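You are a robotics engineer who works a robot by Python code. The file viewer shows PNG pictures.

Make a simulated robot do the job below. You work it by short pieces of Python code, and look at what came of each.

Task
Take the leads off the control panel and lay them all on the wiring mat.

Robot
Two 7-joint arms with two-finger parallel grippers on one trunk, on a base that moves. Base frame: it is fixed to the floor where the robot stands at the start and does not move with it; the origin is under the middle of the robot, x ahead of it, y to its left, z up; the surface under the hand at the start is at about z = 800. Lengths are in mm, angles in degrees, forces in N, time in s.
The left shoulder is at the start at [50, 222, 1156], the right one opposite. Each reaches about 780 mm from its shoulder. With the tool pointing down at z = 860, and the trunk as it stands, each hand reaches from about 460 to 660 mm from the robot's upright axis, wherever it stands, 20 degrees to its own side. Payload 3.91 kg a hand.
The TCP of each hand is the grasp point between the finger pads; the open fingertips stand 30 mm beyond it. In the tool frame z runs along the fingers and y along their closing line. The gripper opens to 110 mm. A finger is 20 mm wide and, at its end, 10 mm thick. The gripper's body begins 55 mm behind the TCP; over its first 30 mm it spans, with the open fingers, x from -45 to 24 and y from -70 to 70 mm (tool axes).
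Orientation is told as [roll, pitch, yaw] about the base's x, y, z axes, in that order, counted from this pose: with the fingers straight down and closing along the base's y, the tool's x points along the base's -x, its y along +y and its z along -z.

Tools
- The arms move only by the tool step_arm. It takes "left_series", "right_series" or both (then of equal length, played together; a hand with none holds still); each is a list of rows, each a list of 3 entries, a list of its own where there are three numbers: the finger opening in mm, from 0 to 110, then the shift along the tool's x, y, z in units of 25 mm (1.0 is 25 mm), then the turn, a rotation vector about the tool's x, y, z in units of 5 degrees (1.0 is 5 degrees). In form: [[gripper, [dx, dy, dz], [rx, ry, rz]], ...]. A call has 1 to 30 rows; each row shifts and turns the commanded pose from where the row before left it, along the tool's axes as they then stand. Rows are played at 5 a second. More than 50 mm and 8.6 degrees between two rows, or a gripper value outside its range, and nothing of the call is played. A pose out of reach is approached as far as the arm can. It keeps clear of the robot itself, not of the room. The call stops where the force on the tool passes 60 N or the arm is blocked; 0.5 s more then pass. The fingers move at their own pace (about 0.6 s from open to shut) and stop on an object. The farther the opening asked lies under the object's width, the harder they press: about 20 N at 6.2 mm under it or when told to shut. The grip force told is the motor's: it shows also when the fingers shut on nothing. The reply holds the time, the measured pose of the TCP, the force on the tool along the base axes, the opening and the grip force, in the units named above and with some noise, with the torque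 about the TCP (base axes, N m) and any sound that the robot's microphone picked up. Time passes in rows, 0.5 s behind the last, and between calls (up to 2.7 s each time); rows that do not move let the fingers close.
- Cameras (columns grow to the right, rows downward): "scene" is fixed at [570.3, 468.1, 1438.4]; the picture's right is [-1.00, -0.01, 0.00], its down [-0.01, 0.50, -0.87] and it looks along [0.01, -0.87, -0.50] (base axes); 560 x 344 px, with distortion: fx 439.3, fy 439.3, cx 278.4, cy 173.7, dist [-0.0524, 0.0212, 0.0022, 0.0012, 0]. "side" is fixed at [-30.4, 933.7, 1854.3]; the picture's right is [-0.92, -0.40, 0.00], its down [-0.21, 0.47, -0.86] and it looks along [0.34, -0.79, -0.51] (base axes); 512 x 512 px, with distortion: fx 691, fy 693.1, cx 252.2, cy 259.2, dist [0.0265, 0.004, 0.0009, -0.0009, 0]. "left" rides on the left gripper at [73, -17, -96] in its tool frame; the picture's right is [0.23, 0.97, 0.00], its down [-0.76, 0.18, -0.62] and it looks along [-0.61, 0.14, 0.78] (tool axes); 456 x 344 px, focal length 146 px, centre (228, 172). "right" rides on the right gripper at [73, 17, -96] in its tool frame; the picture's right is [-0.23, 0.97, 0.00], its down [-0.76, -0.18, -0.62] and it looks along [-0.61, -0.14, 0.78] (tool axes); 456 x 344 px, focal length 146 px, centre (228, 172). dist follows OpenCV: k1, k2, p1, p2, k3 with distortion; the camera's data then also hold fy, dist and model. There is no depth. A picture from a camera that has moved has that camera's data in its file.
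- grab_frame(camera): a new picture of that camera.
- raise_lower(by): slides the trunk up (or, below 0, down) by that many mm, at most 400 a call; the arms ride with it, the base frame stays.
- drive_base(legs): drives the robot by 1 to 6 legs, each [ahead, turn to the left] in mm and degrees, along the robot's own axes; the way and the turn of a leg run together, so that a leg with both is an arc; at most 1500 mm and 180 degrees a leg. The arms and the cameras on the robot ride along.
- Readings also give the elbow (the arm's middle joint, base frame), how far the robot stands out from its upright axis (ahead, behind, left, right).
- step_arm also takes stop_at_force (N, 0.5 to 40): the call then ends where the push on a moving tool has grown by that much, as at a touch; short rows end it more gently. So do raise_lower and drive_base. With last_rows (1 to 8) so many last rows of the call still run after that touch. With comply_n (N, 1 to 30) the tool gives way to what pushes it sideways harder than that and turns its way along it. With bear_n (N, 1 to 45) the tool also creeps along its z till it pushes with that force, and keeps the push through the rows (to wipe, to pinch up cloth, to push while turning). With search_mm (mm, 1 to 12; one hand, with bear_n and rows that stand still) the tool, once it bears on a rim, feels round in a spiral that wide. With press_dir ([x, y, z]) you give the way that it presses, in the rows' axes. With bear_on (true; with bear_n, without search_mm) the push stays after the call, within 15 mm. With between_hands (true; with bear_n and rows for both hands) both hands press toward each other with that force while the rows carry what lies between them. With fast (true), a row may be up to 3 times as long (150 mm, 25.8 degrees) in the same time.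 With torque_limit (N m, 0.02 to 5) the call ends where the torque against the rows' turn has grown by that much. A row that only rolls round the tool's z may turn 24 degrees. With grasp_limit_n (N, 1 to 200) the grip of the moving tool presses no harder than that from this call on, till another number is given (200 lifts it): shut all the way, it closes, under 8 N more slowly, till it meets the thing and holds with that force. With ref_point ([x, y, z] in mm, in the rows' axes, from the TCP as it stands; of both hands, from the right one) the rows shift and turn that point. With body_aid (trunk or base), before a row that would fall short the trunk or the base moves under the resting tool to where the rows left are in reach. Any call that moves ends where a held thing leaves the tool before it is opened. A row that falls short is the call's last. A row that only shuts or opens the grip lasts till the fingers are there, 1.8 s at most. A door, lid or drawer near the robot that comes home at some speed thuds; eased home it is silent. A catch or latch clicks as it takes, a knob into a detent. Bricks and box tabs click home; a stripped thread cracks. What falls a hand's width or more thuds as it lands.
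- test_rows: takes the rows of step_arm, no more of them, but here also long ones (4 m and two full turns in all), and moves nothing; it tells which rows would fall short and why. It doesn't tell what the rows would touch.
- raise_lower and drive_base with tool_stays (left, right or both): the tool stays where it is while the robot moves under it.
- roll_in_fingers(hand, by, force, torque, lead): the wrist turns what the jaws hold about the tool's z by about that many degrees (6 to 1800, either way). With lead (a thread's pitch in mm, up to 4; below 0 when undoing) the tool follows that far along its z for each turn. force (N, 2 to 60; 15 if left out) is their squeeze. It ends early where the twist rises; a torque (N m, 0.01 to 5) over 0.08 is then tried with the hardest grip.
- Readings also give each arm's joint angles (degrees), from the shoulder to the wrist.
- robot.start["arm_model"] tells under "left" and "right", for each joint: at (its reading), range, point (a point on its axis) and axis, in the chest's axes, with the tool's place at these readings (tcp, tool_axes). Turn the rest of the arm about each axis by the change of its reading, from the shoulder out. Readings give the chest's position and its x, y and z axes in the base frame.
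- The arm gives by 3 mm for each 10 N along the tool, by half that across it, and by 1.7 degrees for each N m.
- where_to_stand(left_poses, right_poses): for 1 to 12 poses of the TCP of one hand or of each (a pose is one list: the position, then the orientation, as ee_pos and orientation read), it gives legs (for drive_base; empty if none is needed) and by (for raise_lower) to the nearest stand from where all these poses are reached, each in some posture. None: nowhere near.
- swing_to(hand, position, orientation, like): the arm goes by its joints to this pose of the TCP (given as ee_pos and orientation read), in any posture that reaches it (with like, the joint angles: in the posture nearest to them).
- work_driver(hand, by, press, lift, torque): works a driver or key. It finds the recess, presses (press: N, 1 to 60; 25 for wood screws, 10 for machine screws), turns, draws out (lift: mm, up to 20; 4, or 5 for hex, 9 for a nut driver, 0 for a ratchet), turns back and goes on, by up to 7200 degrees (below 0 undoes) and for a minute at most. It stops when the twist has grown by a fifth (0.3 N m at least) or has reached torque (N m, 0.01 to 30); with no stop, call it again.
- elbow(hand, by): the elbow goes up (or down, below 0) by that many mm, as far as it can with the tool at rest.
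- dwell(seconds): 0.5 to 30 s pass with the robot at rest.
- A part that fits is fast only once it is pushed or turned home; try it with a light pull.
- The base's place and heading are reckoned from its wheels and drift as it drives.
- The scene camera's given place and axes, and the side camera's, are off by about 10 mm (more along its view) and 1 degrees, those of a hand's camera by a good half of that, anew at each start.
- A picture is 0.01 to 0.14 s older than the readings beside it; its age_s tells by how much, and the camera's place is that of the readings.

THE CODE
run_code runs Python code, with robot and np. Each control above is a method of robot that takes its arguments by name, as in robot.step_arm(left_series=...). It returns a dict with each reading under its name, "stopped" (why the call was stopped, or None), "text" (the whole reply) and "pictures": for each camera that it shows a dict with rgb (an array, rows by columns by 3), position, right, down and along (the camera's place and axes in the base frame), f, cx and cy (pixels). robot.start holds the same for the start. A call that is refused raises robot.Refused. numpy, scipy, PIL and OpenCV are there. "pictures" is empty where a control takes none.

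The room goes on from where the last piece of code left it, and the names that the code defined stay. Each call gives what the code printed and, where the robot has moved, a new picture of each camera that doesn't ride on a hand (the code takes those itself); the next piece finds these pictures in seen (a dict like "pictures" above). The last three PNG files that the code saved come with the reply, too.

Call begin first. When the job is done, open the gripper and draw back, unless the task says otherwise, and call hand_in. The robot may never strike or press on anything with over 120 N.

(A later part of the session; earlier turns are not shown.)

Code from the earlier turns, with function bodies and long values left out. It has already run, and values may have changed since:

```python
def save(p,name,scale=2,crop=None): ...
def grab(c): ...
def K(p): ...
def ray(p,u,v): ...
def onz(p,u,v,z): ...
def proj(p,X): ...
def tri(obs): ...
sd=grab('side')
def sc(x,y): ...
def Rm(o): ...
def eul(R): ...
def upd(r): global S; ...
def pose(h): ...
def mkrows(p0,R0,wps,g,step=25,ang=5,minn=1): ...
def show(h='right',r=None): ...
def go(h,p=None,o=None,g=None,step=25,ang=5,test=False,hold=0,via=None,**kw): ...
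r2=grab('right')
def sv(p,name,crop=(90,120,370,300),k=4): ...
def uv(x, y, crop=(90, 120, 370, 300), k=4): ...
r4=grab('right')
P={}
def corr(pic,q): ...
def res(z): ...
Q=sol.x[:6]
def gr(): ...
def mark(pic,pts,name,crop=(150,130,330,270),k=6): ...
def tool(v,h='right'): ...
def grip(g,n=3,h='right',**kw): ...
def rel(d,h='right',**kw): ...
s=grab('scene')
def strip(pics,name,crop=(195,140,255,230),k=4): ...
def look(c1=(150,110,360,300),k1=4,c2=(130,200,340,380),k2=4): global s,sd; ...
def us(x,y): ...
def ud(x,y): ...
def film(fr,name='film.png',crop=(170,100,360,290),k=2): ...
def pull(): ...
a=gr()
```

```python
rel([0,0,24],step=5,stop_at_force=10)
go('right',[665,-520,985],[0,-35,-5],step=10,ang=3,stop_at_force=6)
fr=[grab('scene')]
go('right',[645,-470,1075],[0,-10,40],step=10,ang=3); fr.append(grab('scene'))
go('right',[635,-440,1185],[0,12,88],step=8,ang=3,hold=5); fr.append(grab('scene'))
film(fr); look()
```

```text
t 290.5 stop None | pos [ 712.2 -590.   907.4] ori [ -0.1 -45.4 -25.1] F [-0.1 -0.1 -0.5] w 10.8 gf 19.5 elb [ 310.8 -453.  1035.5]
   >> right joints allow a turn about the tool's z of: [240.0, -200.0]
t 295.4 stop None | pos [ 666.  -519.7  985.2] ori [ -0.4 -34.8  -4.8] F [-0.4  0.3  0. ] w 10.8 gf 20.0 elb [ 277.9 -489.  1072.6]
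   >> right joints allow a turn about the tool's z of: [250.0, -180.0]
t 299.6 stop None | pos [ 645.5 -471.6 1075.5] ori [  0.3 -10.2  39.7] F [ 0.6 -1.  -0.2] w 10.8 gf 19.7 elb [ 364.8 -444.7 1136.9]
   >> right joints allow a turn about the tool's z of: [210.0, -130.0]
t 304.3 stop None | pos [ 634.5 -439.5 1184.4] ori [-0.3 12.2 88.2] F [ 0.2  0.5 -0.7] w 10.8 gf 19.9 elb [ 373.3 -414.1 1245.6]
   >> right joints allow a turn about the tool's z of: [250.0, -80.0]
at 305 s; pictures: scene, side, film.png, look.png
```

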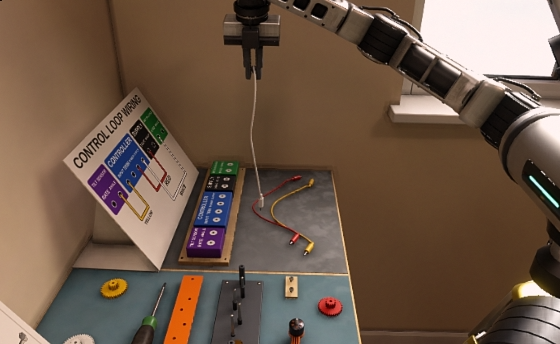

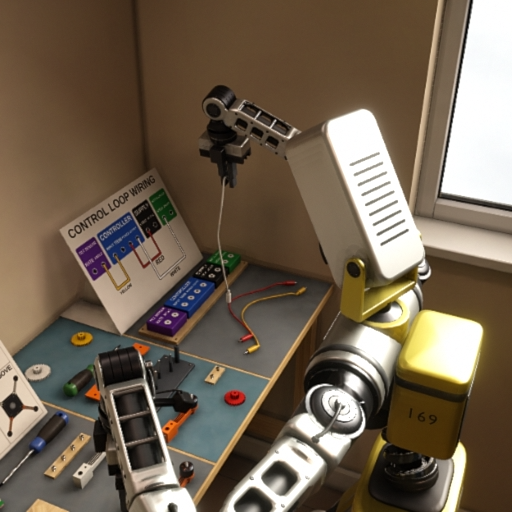

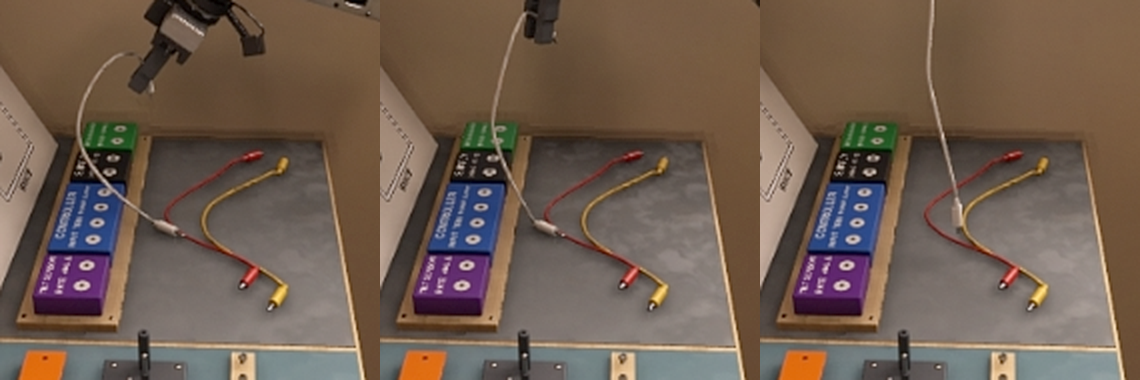

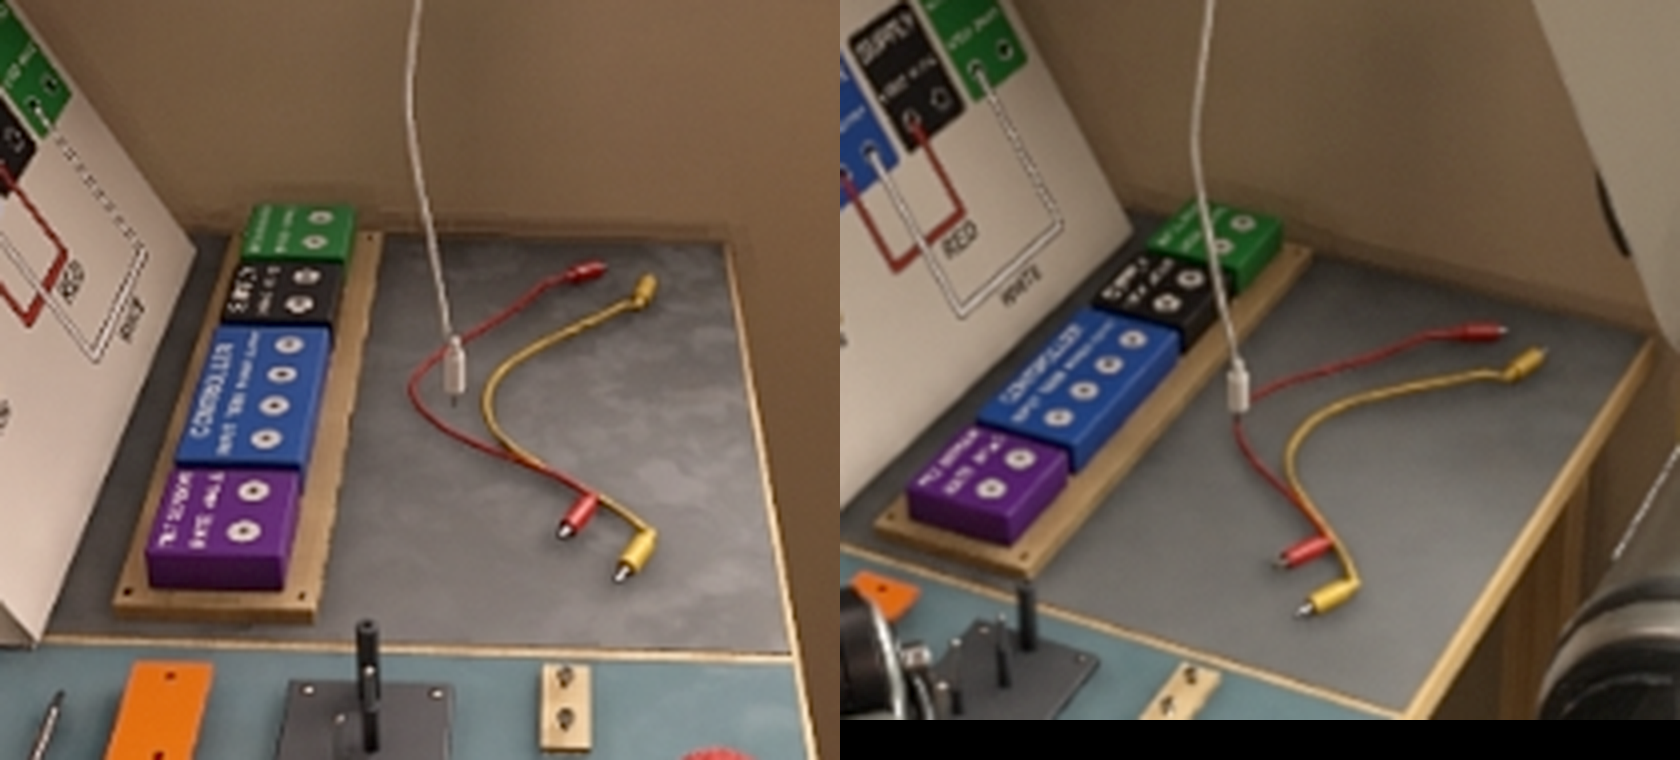

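```python
go('right',[622,-305,1182],[0,15,90],step=6,hold=12)
fr=[grab('scene')]
look(); 
```

```text
t 314.8 stop None | pos [ 623.6 -304.3 1181.9] ori [-0.2 14.6 89.8] F [-0.3 -0.7  0.6] w 10.8 gf 20.1 elb [ 372.1 -380.7 1301.7]
   >> right joints allow a turn about the tool's z of: [240.0, -110.0]
at 315 s; pictures: scene, side, look.png
```

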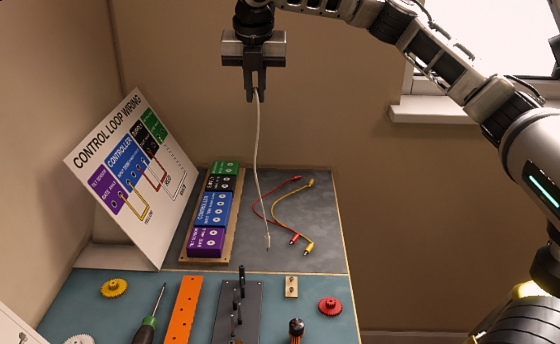

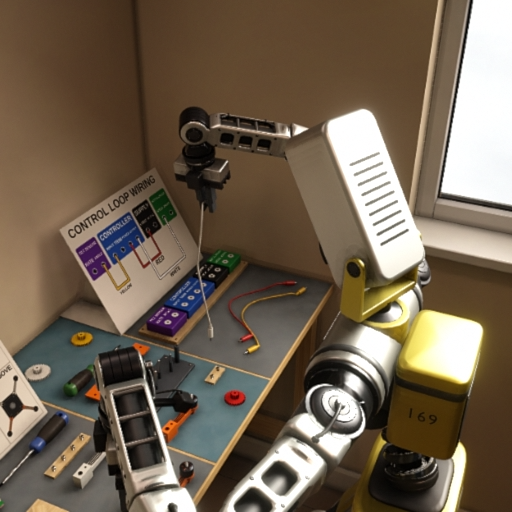

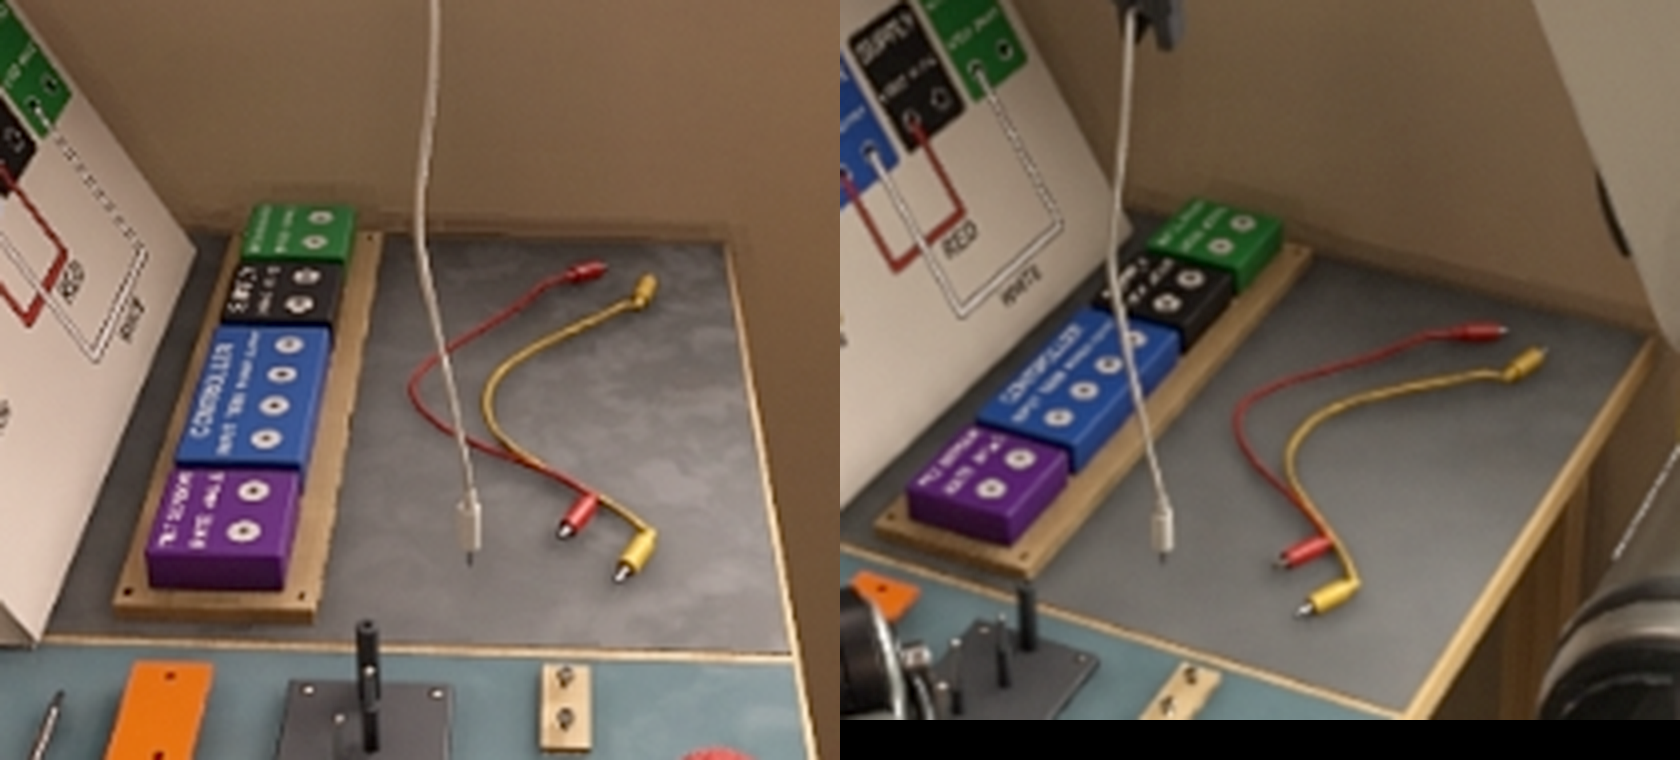

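```python
print(tri([(s,*us(470,563)),(sd,*ud(1164,563))]))
fr=[]
for p_ in ([622,-310,1152],[622,-355,1132],[617,-405,1103],[612,-462,1063]):
    go('right',p_,[0,18,90],step=6,hold=2); fr.append(grab('scene'))
film(fr); look()
```

```text
(array([ 605.1, -264.7,  820.1]), [3.4, 3.4])
t 316.5 stop None | pos [ 620.1 -309.4 1152.1] ori [ 0.  18.3 90.3] F [0.5 1.2 0.3] w 10.8 gf 19.4 elb [ 371.8 -388.1 1292. ]
   >> right joints allow a turn about the tool's z of: [240.0, -110.0]
t 318.9 stop None | pos [ 621.4 -356.7 1131.4] ori [ 0.1 18.2 89.8] F [ 0.2 -0.5  0.6] w 10.8 gf 19.3 elb [ 360.4 -411.3 1278.7]
   >> right joints allow a turn about the tool's z of: [240.0, -100.0]
t 321.5 stop None | pos [ 617.5 -403.9 1103.9] ori [ 0.1 17.8 90.4] F [0.  1.2 0. ] w 10.8 gf 19.8 elb [ 345.3 -437.8 1264. ]
   >> right joints allow a turn about the tool's z of: [240.0, -100.0]
t 324.5 stop None | pos [ 612.6 -461.4 1064. ] ori [ 0.2 18.2 89.7] F [ 0.1  0.1 -0.8] w 10.8 gf 20.0 elb [ 328.6 -456.5 1237.9]
   >> right joints allow a turn about the tool's z of: [240.0, -90.0]
at 325 s; pictures: scene, side, film.png, look.png
```

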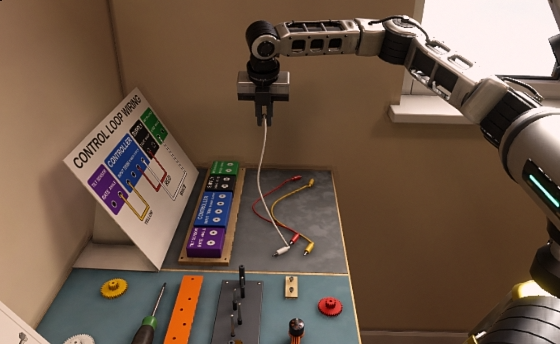

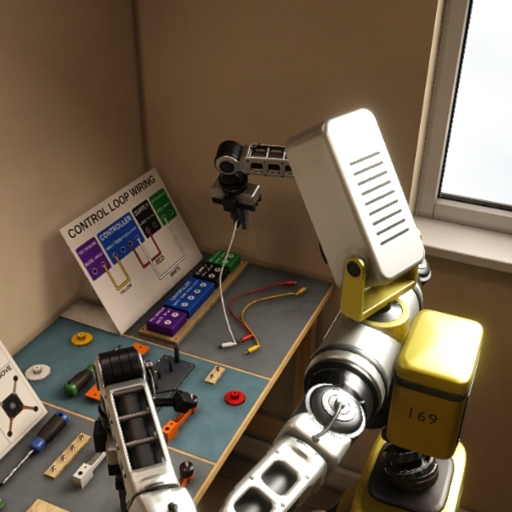

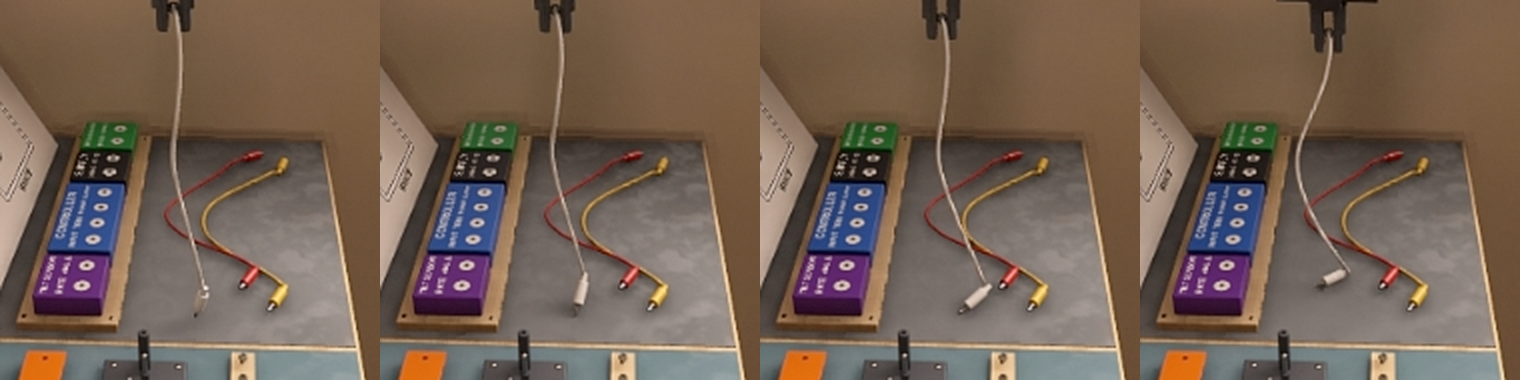

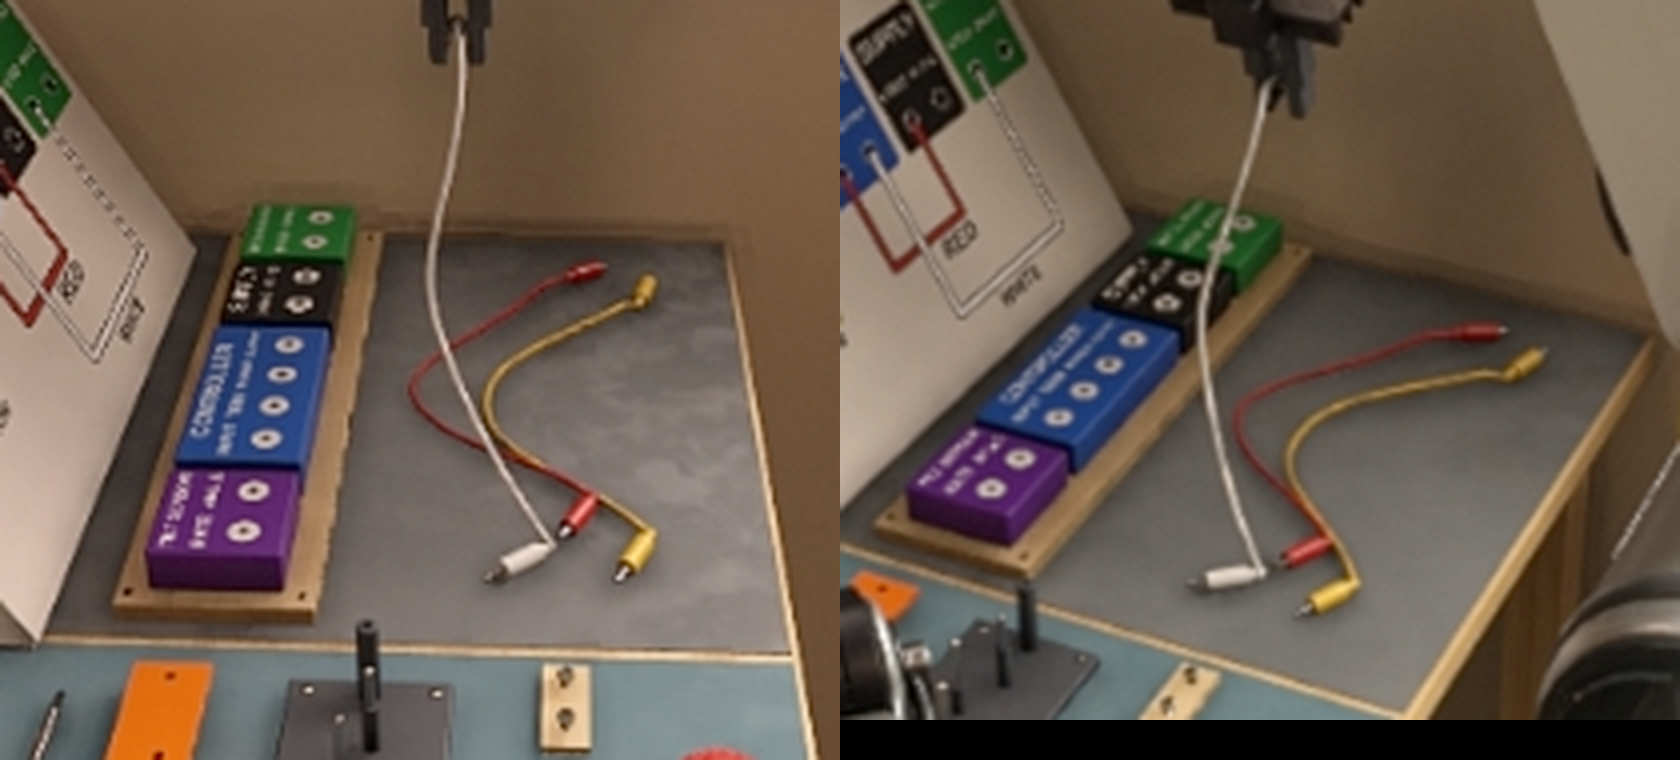

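```python
fr=[]
for p_ in ([612,-508,1020],[610,-545,970]):
    go('right',p_,[0,22,90],step=8,hold=2); fr.append(grab('scene'))
go('right',[606,-572,915],[0,26,88],step=8,hold=2,stop_at_force=6); fr.append(grab('scene'))
go('right',[600,-587,870],[0,30,86],step=8,hold=2,stop_at_force=6); fr.append(grab('scene'))
film(fr); look()
```

```text
t 328.1 stop None | pos [ 612.2 -508.9 1020. ] ori [-0.2 21.8 90.3] F [0.7 0.2 0. ] w 10.8 gf 19.8 elb [ 324.8 -468.9 1216.2]
   >> right joints allow a turn about the tool's z of: [250.0, -90.0]
t 330.2 stop None | pos [ 609.  -546.5  968.9] ori [-0.1 22.4 89.8] F [ 0.8 -0.2 -1.1] w 10.8 gf 20.2 elb [ 325.9 -472.  1195.9]
   >> right joints allow a turn about the tool's z of: [250.0, -90.0]
t 333.2 stop None | pos [ 606.4 -570.4  914.9] ori [-0.1 25.5 88.1] F [0.1 0.  0.2] w 10.8 gf 19.9 elb [ 331.8 -468.6 1172.4]
   >> right joints allow a turn about the tool's z of: [250.0, -90.0]
t 335.7 stop None | pos [ 599.4 -586.8  870.4] ori [ 0.  30.2 85.8] F [0.7 0.  0.6] w 10.8 gf 20.1 elb [ 345.6 -460.3 1151.8]
   >> right joints allow a turn about the tool's z of: [250.0, -90.0]
at 336 s; pictures: scene, side, film.png, look.png
```

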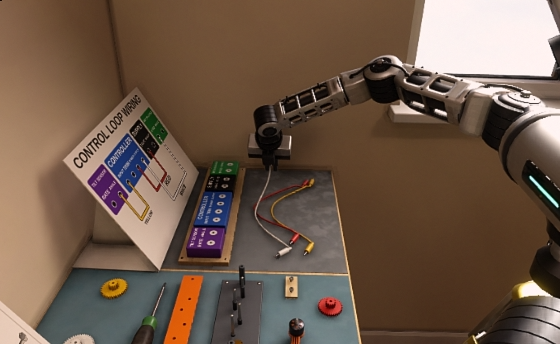

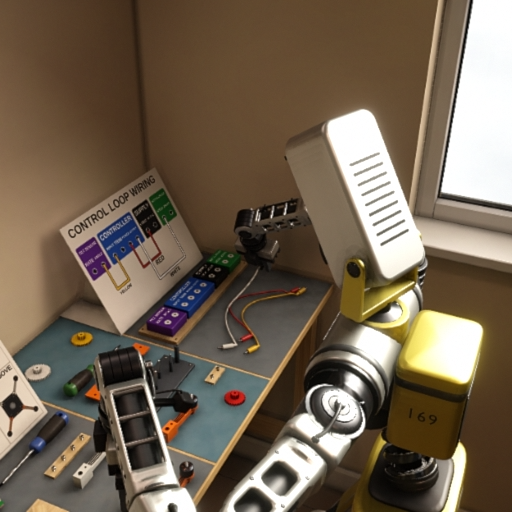

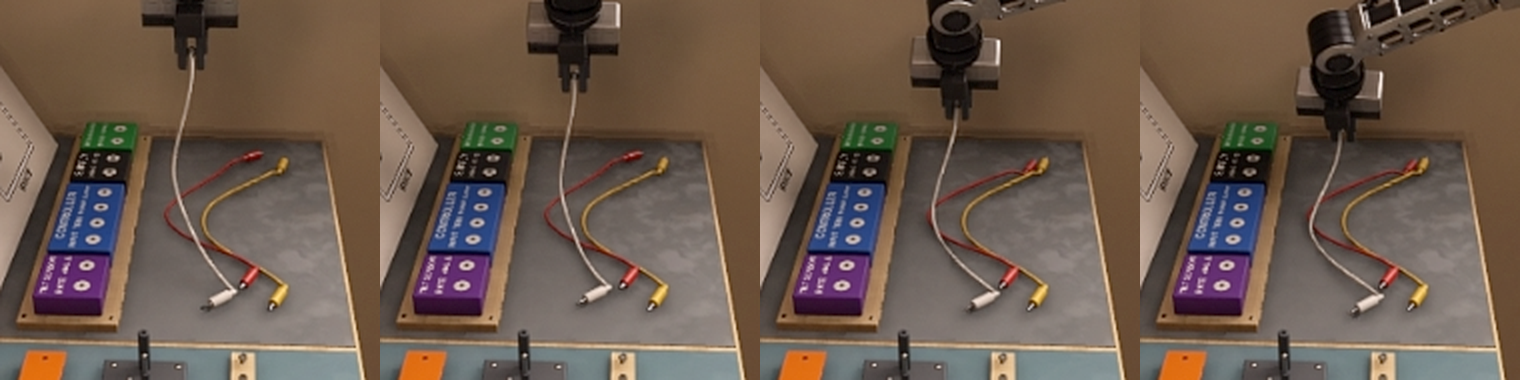

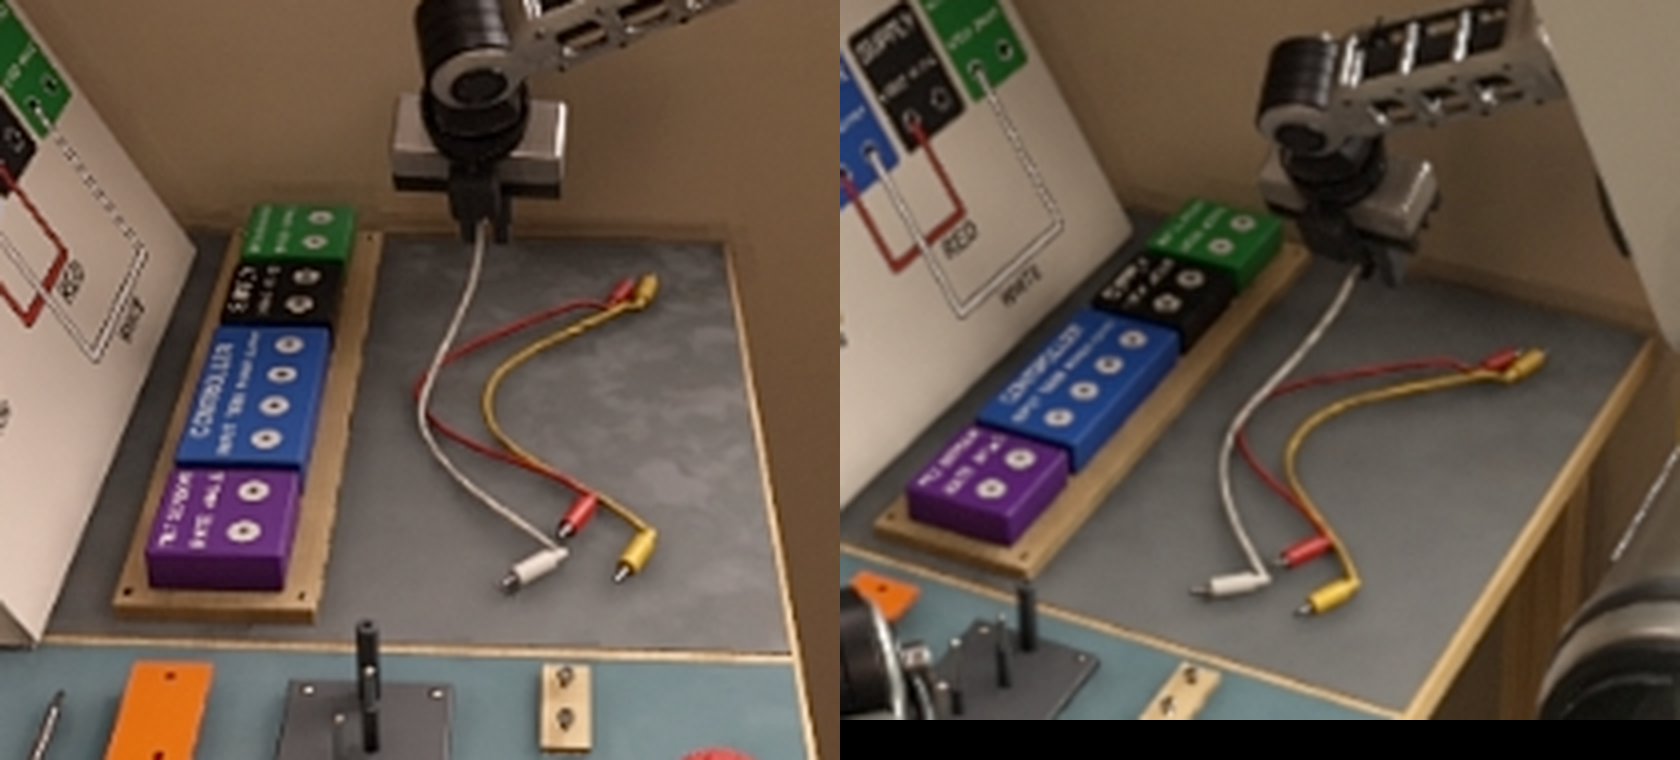

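```python
fr=[]
go('right',[615,-589,848],[0,32,86],step=6,hold=2,stop_at_force=6); fr.append(grab('scene'))
go('right',[615,-590,834],[0,32,86],step=3,stop_at_force=3); fr.append(grab('scene'))
film(fr); look()
```

```text
t 337.4 stop None | pos [ 615.5 -591.   848. ] ori [-0.2 32.  86. ] F [0.4 0.1 0.2] w 10.8 gf 20.2 elb [ 366.  -441.5 1132.5]
   >> right joints allow a turn about the tool's z of: [250.0, -90.0]
t 339.0 stop None | pos [ 614.6 -589.6  833.8] ori [ 0.5 32.  86.3] F [-0.7  0.1  0.6] w 10.8 gf 19.7 elb [ 372.4 -438.7 1126.1]
   >> right joints allow a turn about the tool's z of: [250.0, -90.0]
at 339 s; pictures: scene, side, film.png, look.png
```

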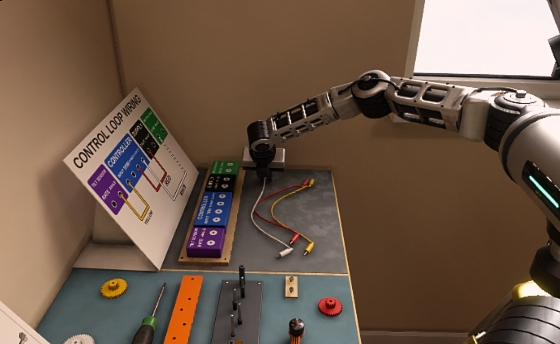

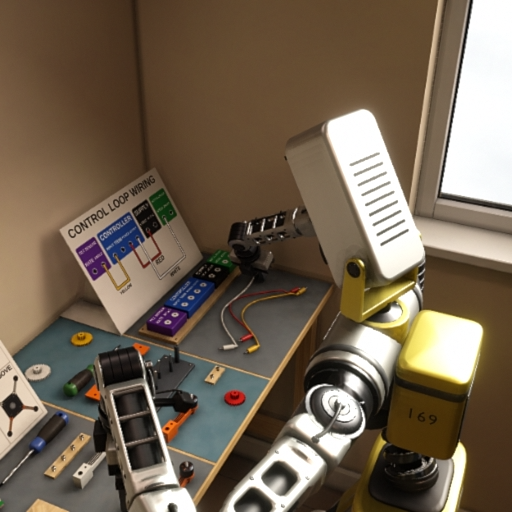

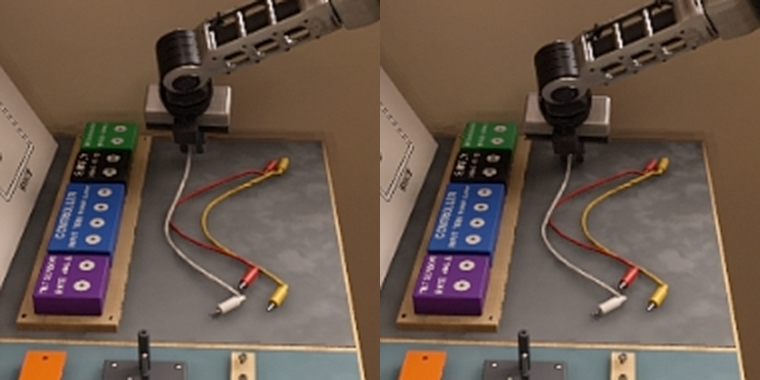

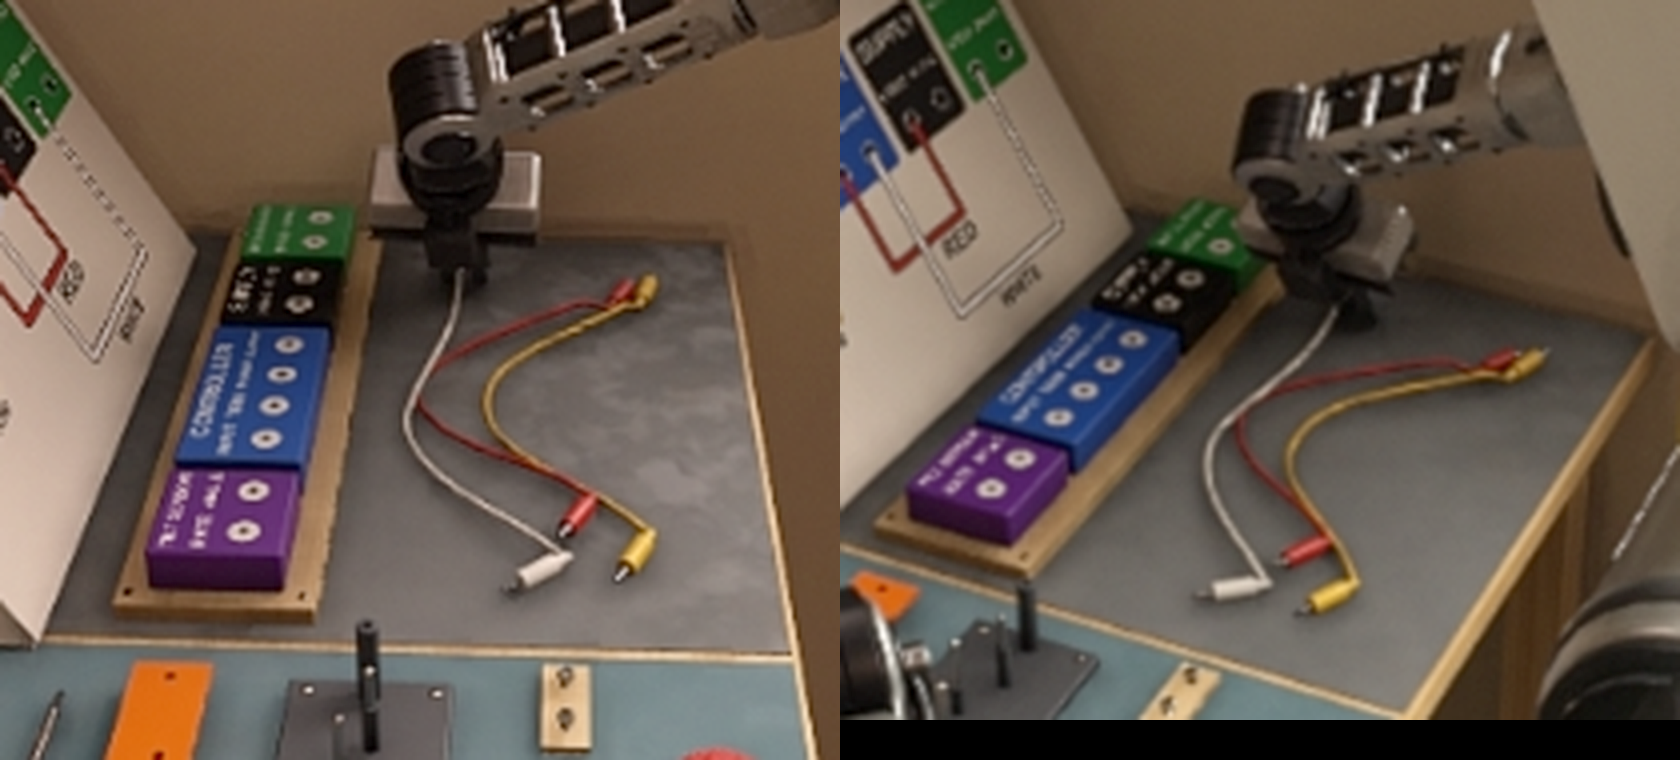

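```python
grip(34,5)
rel([2,20,70],step=8)
fr=[grab('scene')]
go('right',[560,-470,1000],[0,10,50],step=15,g=60); fr.append(grab('scene'))
upd(robot.dwell(seconds=8)); show(); fr.append(grab('scene'))
film(fr); look()
```

```text
t 340.3 stop None | pos [ 614.4 -589.7  834.1] ori [ 0.5 31.9 86.3] F [-0.2  0.3  0.2] w 34.0 gf 0.2 elb [ 372.4 -438.7 1126.1]
   >> right joints allow a turn about the tool's z of: [250.0, -90.0]
t 342.8 stop None | pos [ 617.3 -569.6  904.8] ori [ 0.5 31.9 86.3] F [0.4 0.4 0.1] w 34.0 gf 0.0 elb [ 351.3 -455.6 1163. ]
   >> right joints allow a turn about the tool's z of: [250.0, -90.0]
t 345.3 stop None | pos [ 559.1 -469.4  998.6] ori [ 0.  10.  49.8] F [ 0.2 -0.1  0.1] w 60.0 gf 0.1 elb [ 295.9 -487.4 1193. ]
   >> right joints allow a turn about the tool's z of: [210.0, -130.0]
t 353.3 stop None | pos [ 559.3 -469.5  998.4] ori [ 0.  10.  50.1] F [1.1 0.5 0.2] w 60.0 gf 0.0 elb [ 297.3 -488.5 1193. ]
at 353 s; pictures: scene, side, film.png, look.png
```

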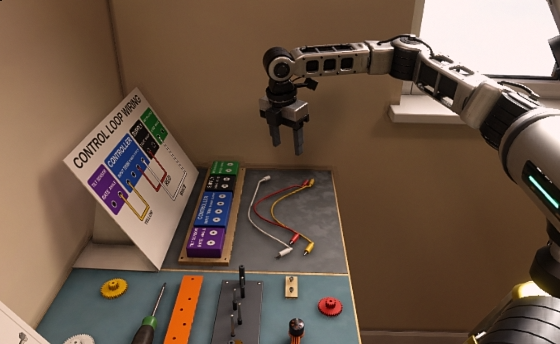

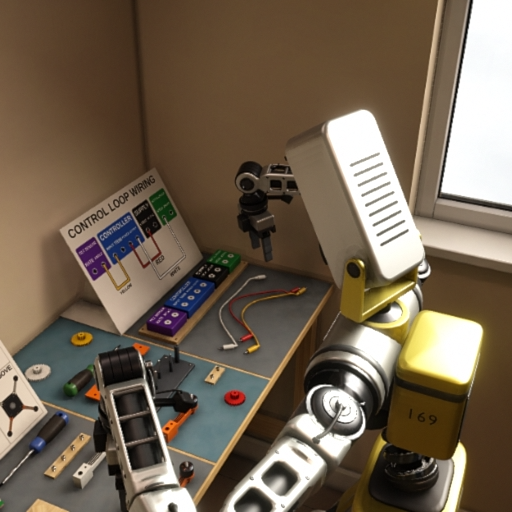

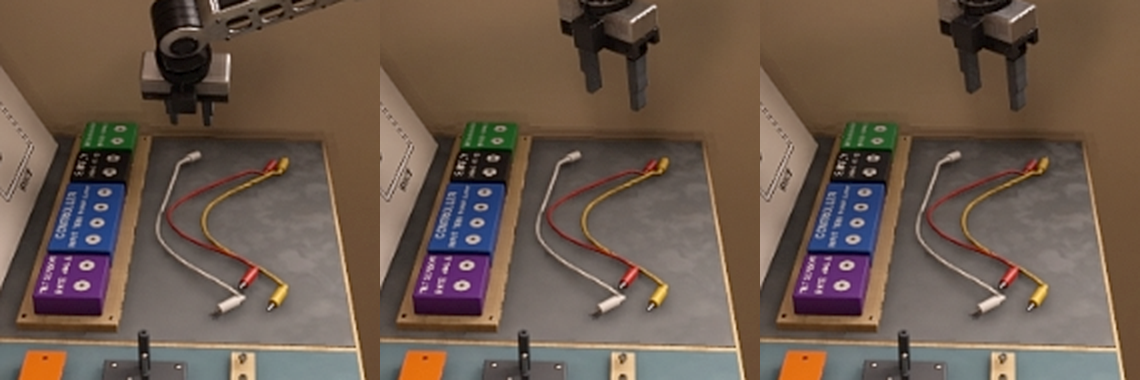

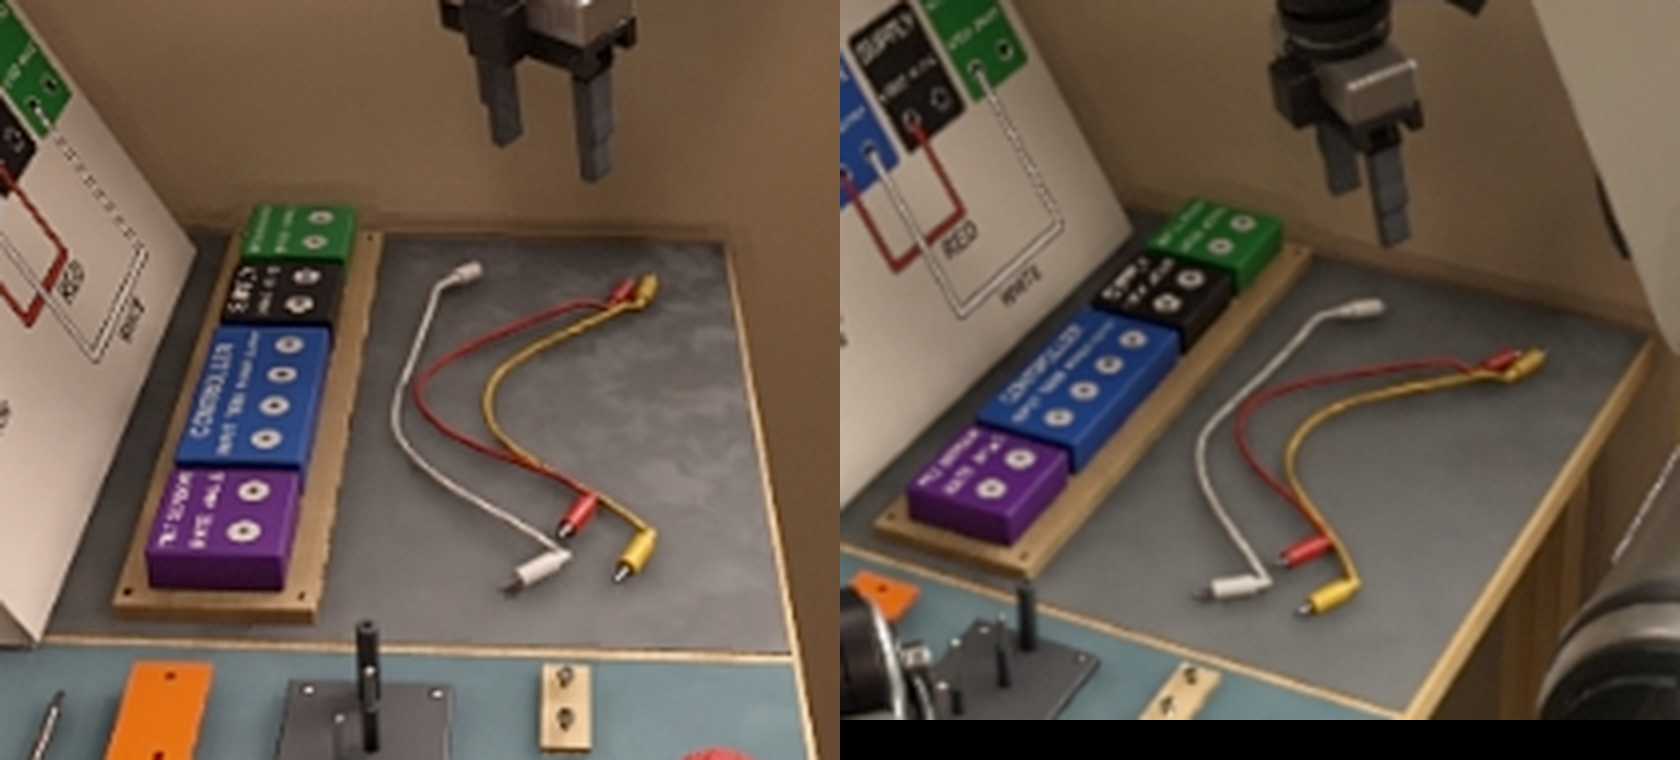

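```python
go('right',[620,-440,960],[0,-5,-10],g=110,step=15)
a=gr(); save(np.rot90(a['rgb'],2).copy(),'a.png',3,(0,120,456,344))
go('right',[490,-420,1060],[0,-25,0],step=15)
b=gr(); save(np.rot90(b['rgb'],2).copy(),'b.png',3,(0,120,456,344))
upd(robot.dwell(seconds=5)); show()
s=grab('scene')
s0=robot.start['pictures']['scene']['rgb']
save(np.hstack([s0[70:,:370],s['rgb'][70:,:370]]),'cmp.png',2)
```

```text
t 356.2 stop None | pos [ 619.3 -438.8  962.8] ori [ -0.2  -5.2 -10.2] F [ 0.4  0.  -0.8] w 109.8 gf 0.1 elb [ 318.2 -475.7 1183.5]
   >> right joints allow a turn about the tool's z of: [150.0, -190.0]
t 358.9 stop None | pos [ 491.6 -423.  1057.1] ori [  0.  -25.    0.3] F [ 0.7 -0.2 -0.1] w 109.8 gf 0.0 elb [ 154.5 -519.3 1145. ]
   >> right joints allow a turn about the tool's z of: [140.0, -190.0]
t 363.9 stop None | pos [ 491.4 -422.8 1057.2] ori [  0.1 -24.9   0.3] F [0.6 0.3 0.5] w 109.8 gf 0.0 elb [ 154.5 -519.3 1145. ]
at 364 s; pictures: scene, side, a.png, b.png, cmp.png
```

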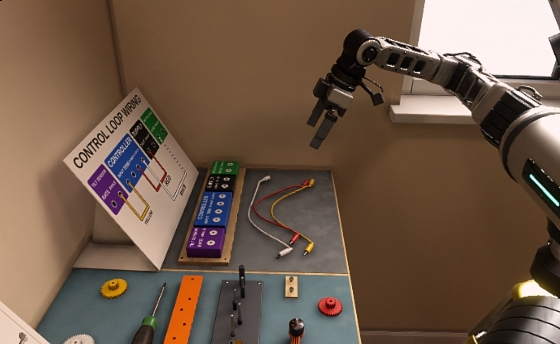

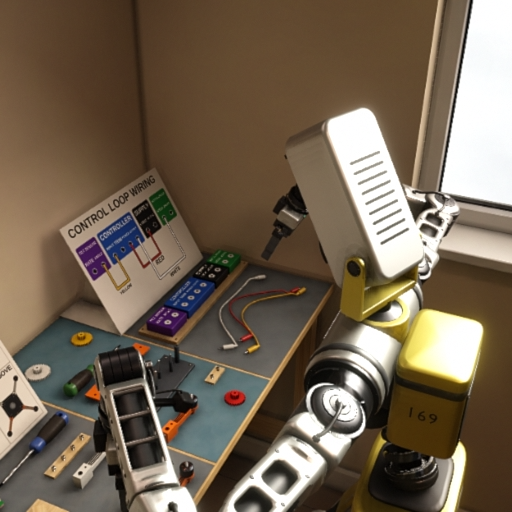

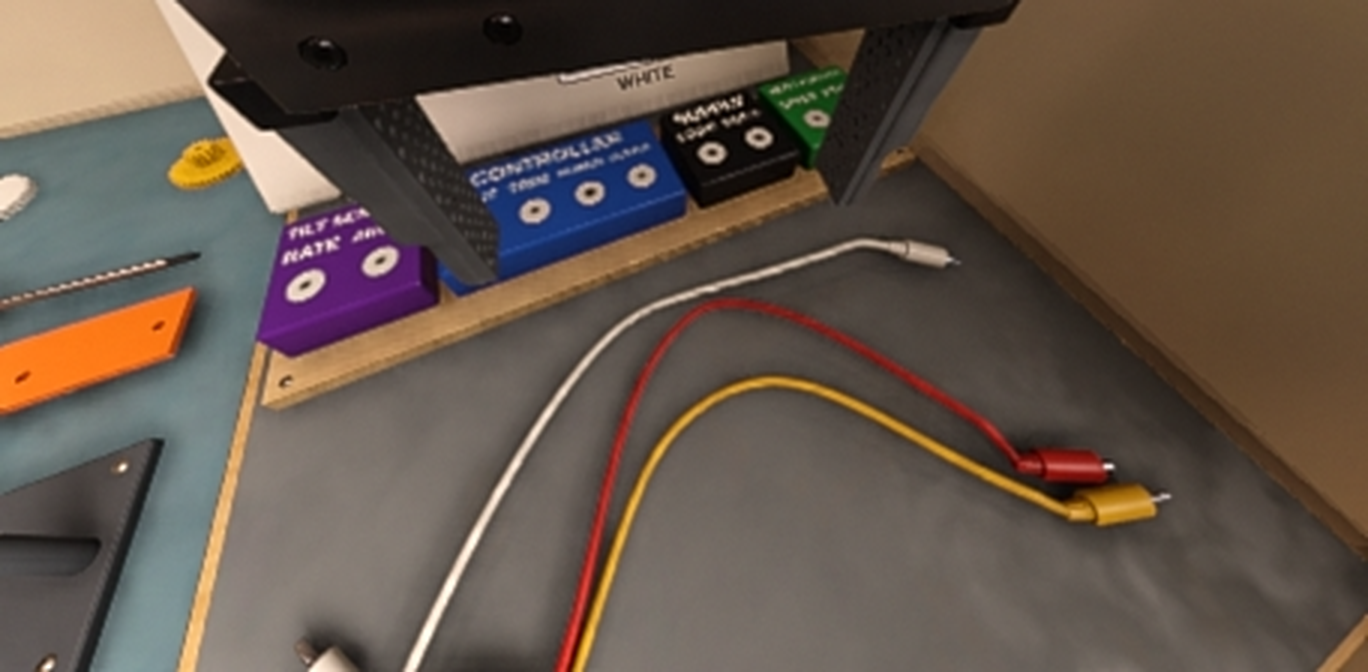

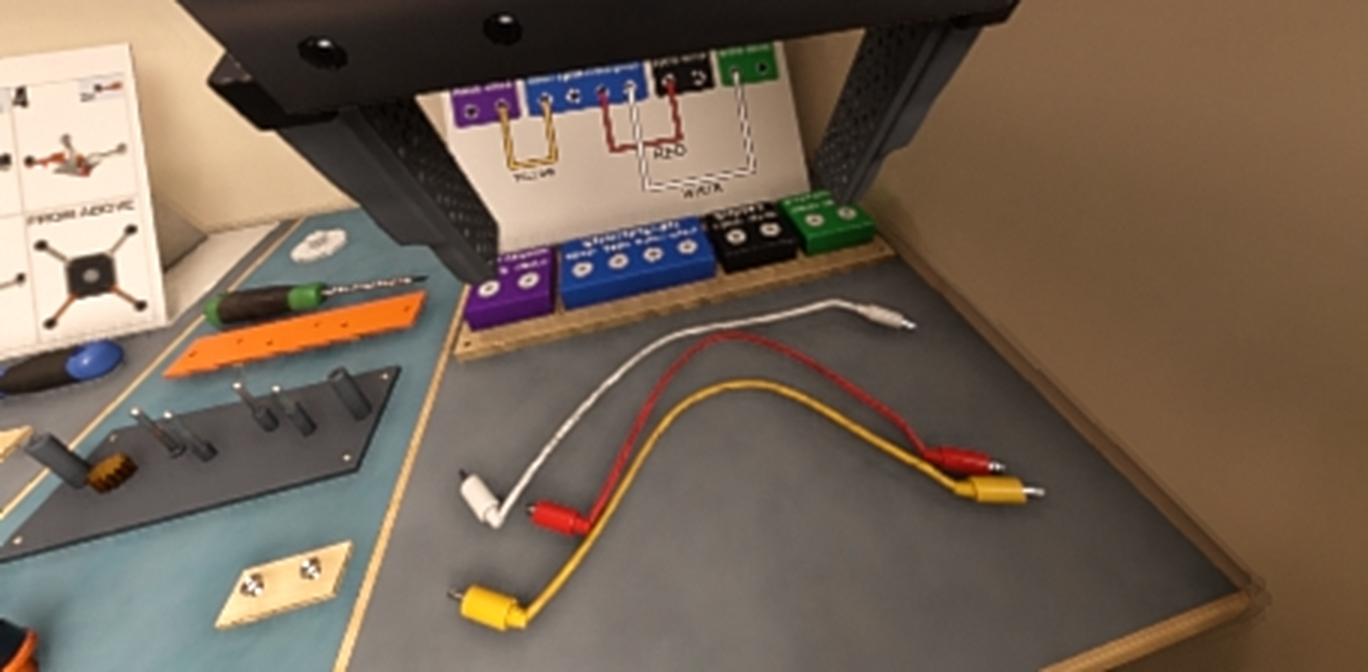

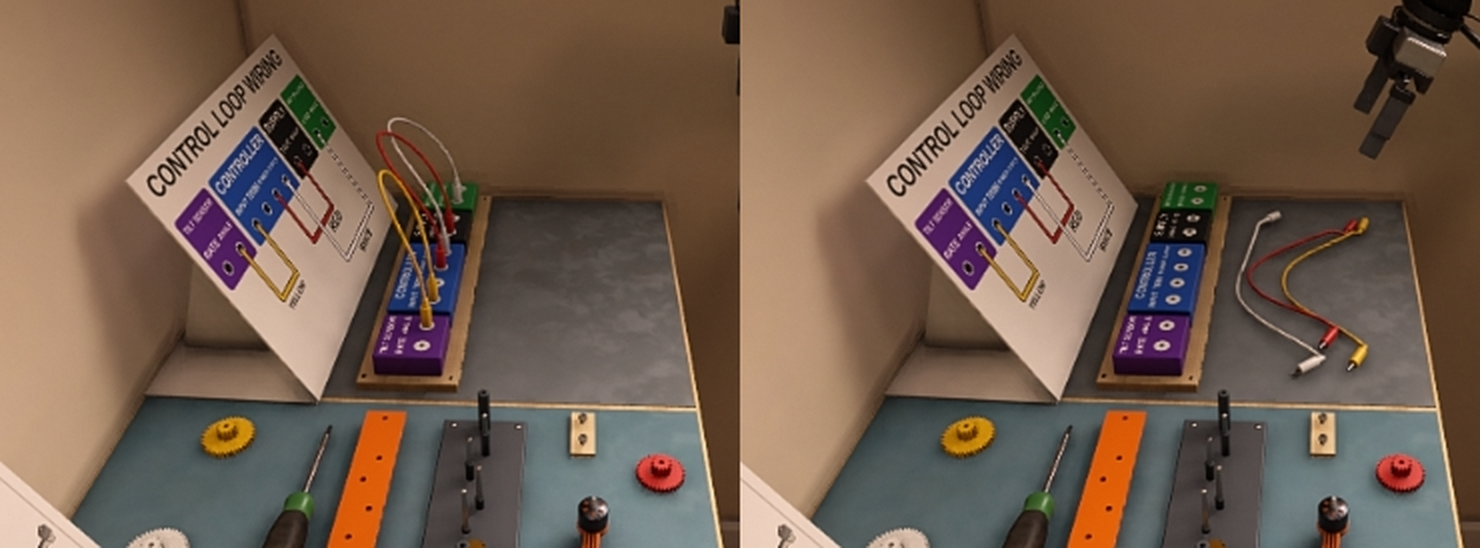

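Request:
hand_in()

```text
Handed in.
```

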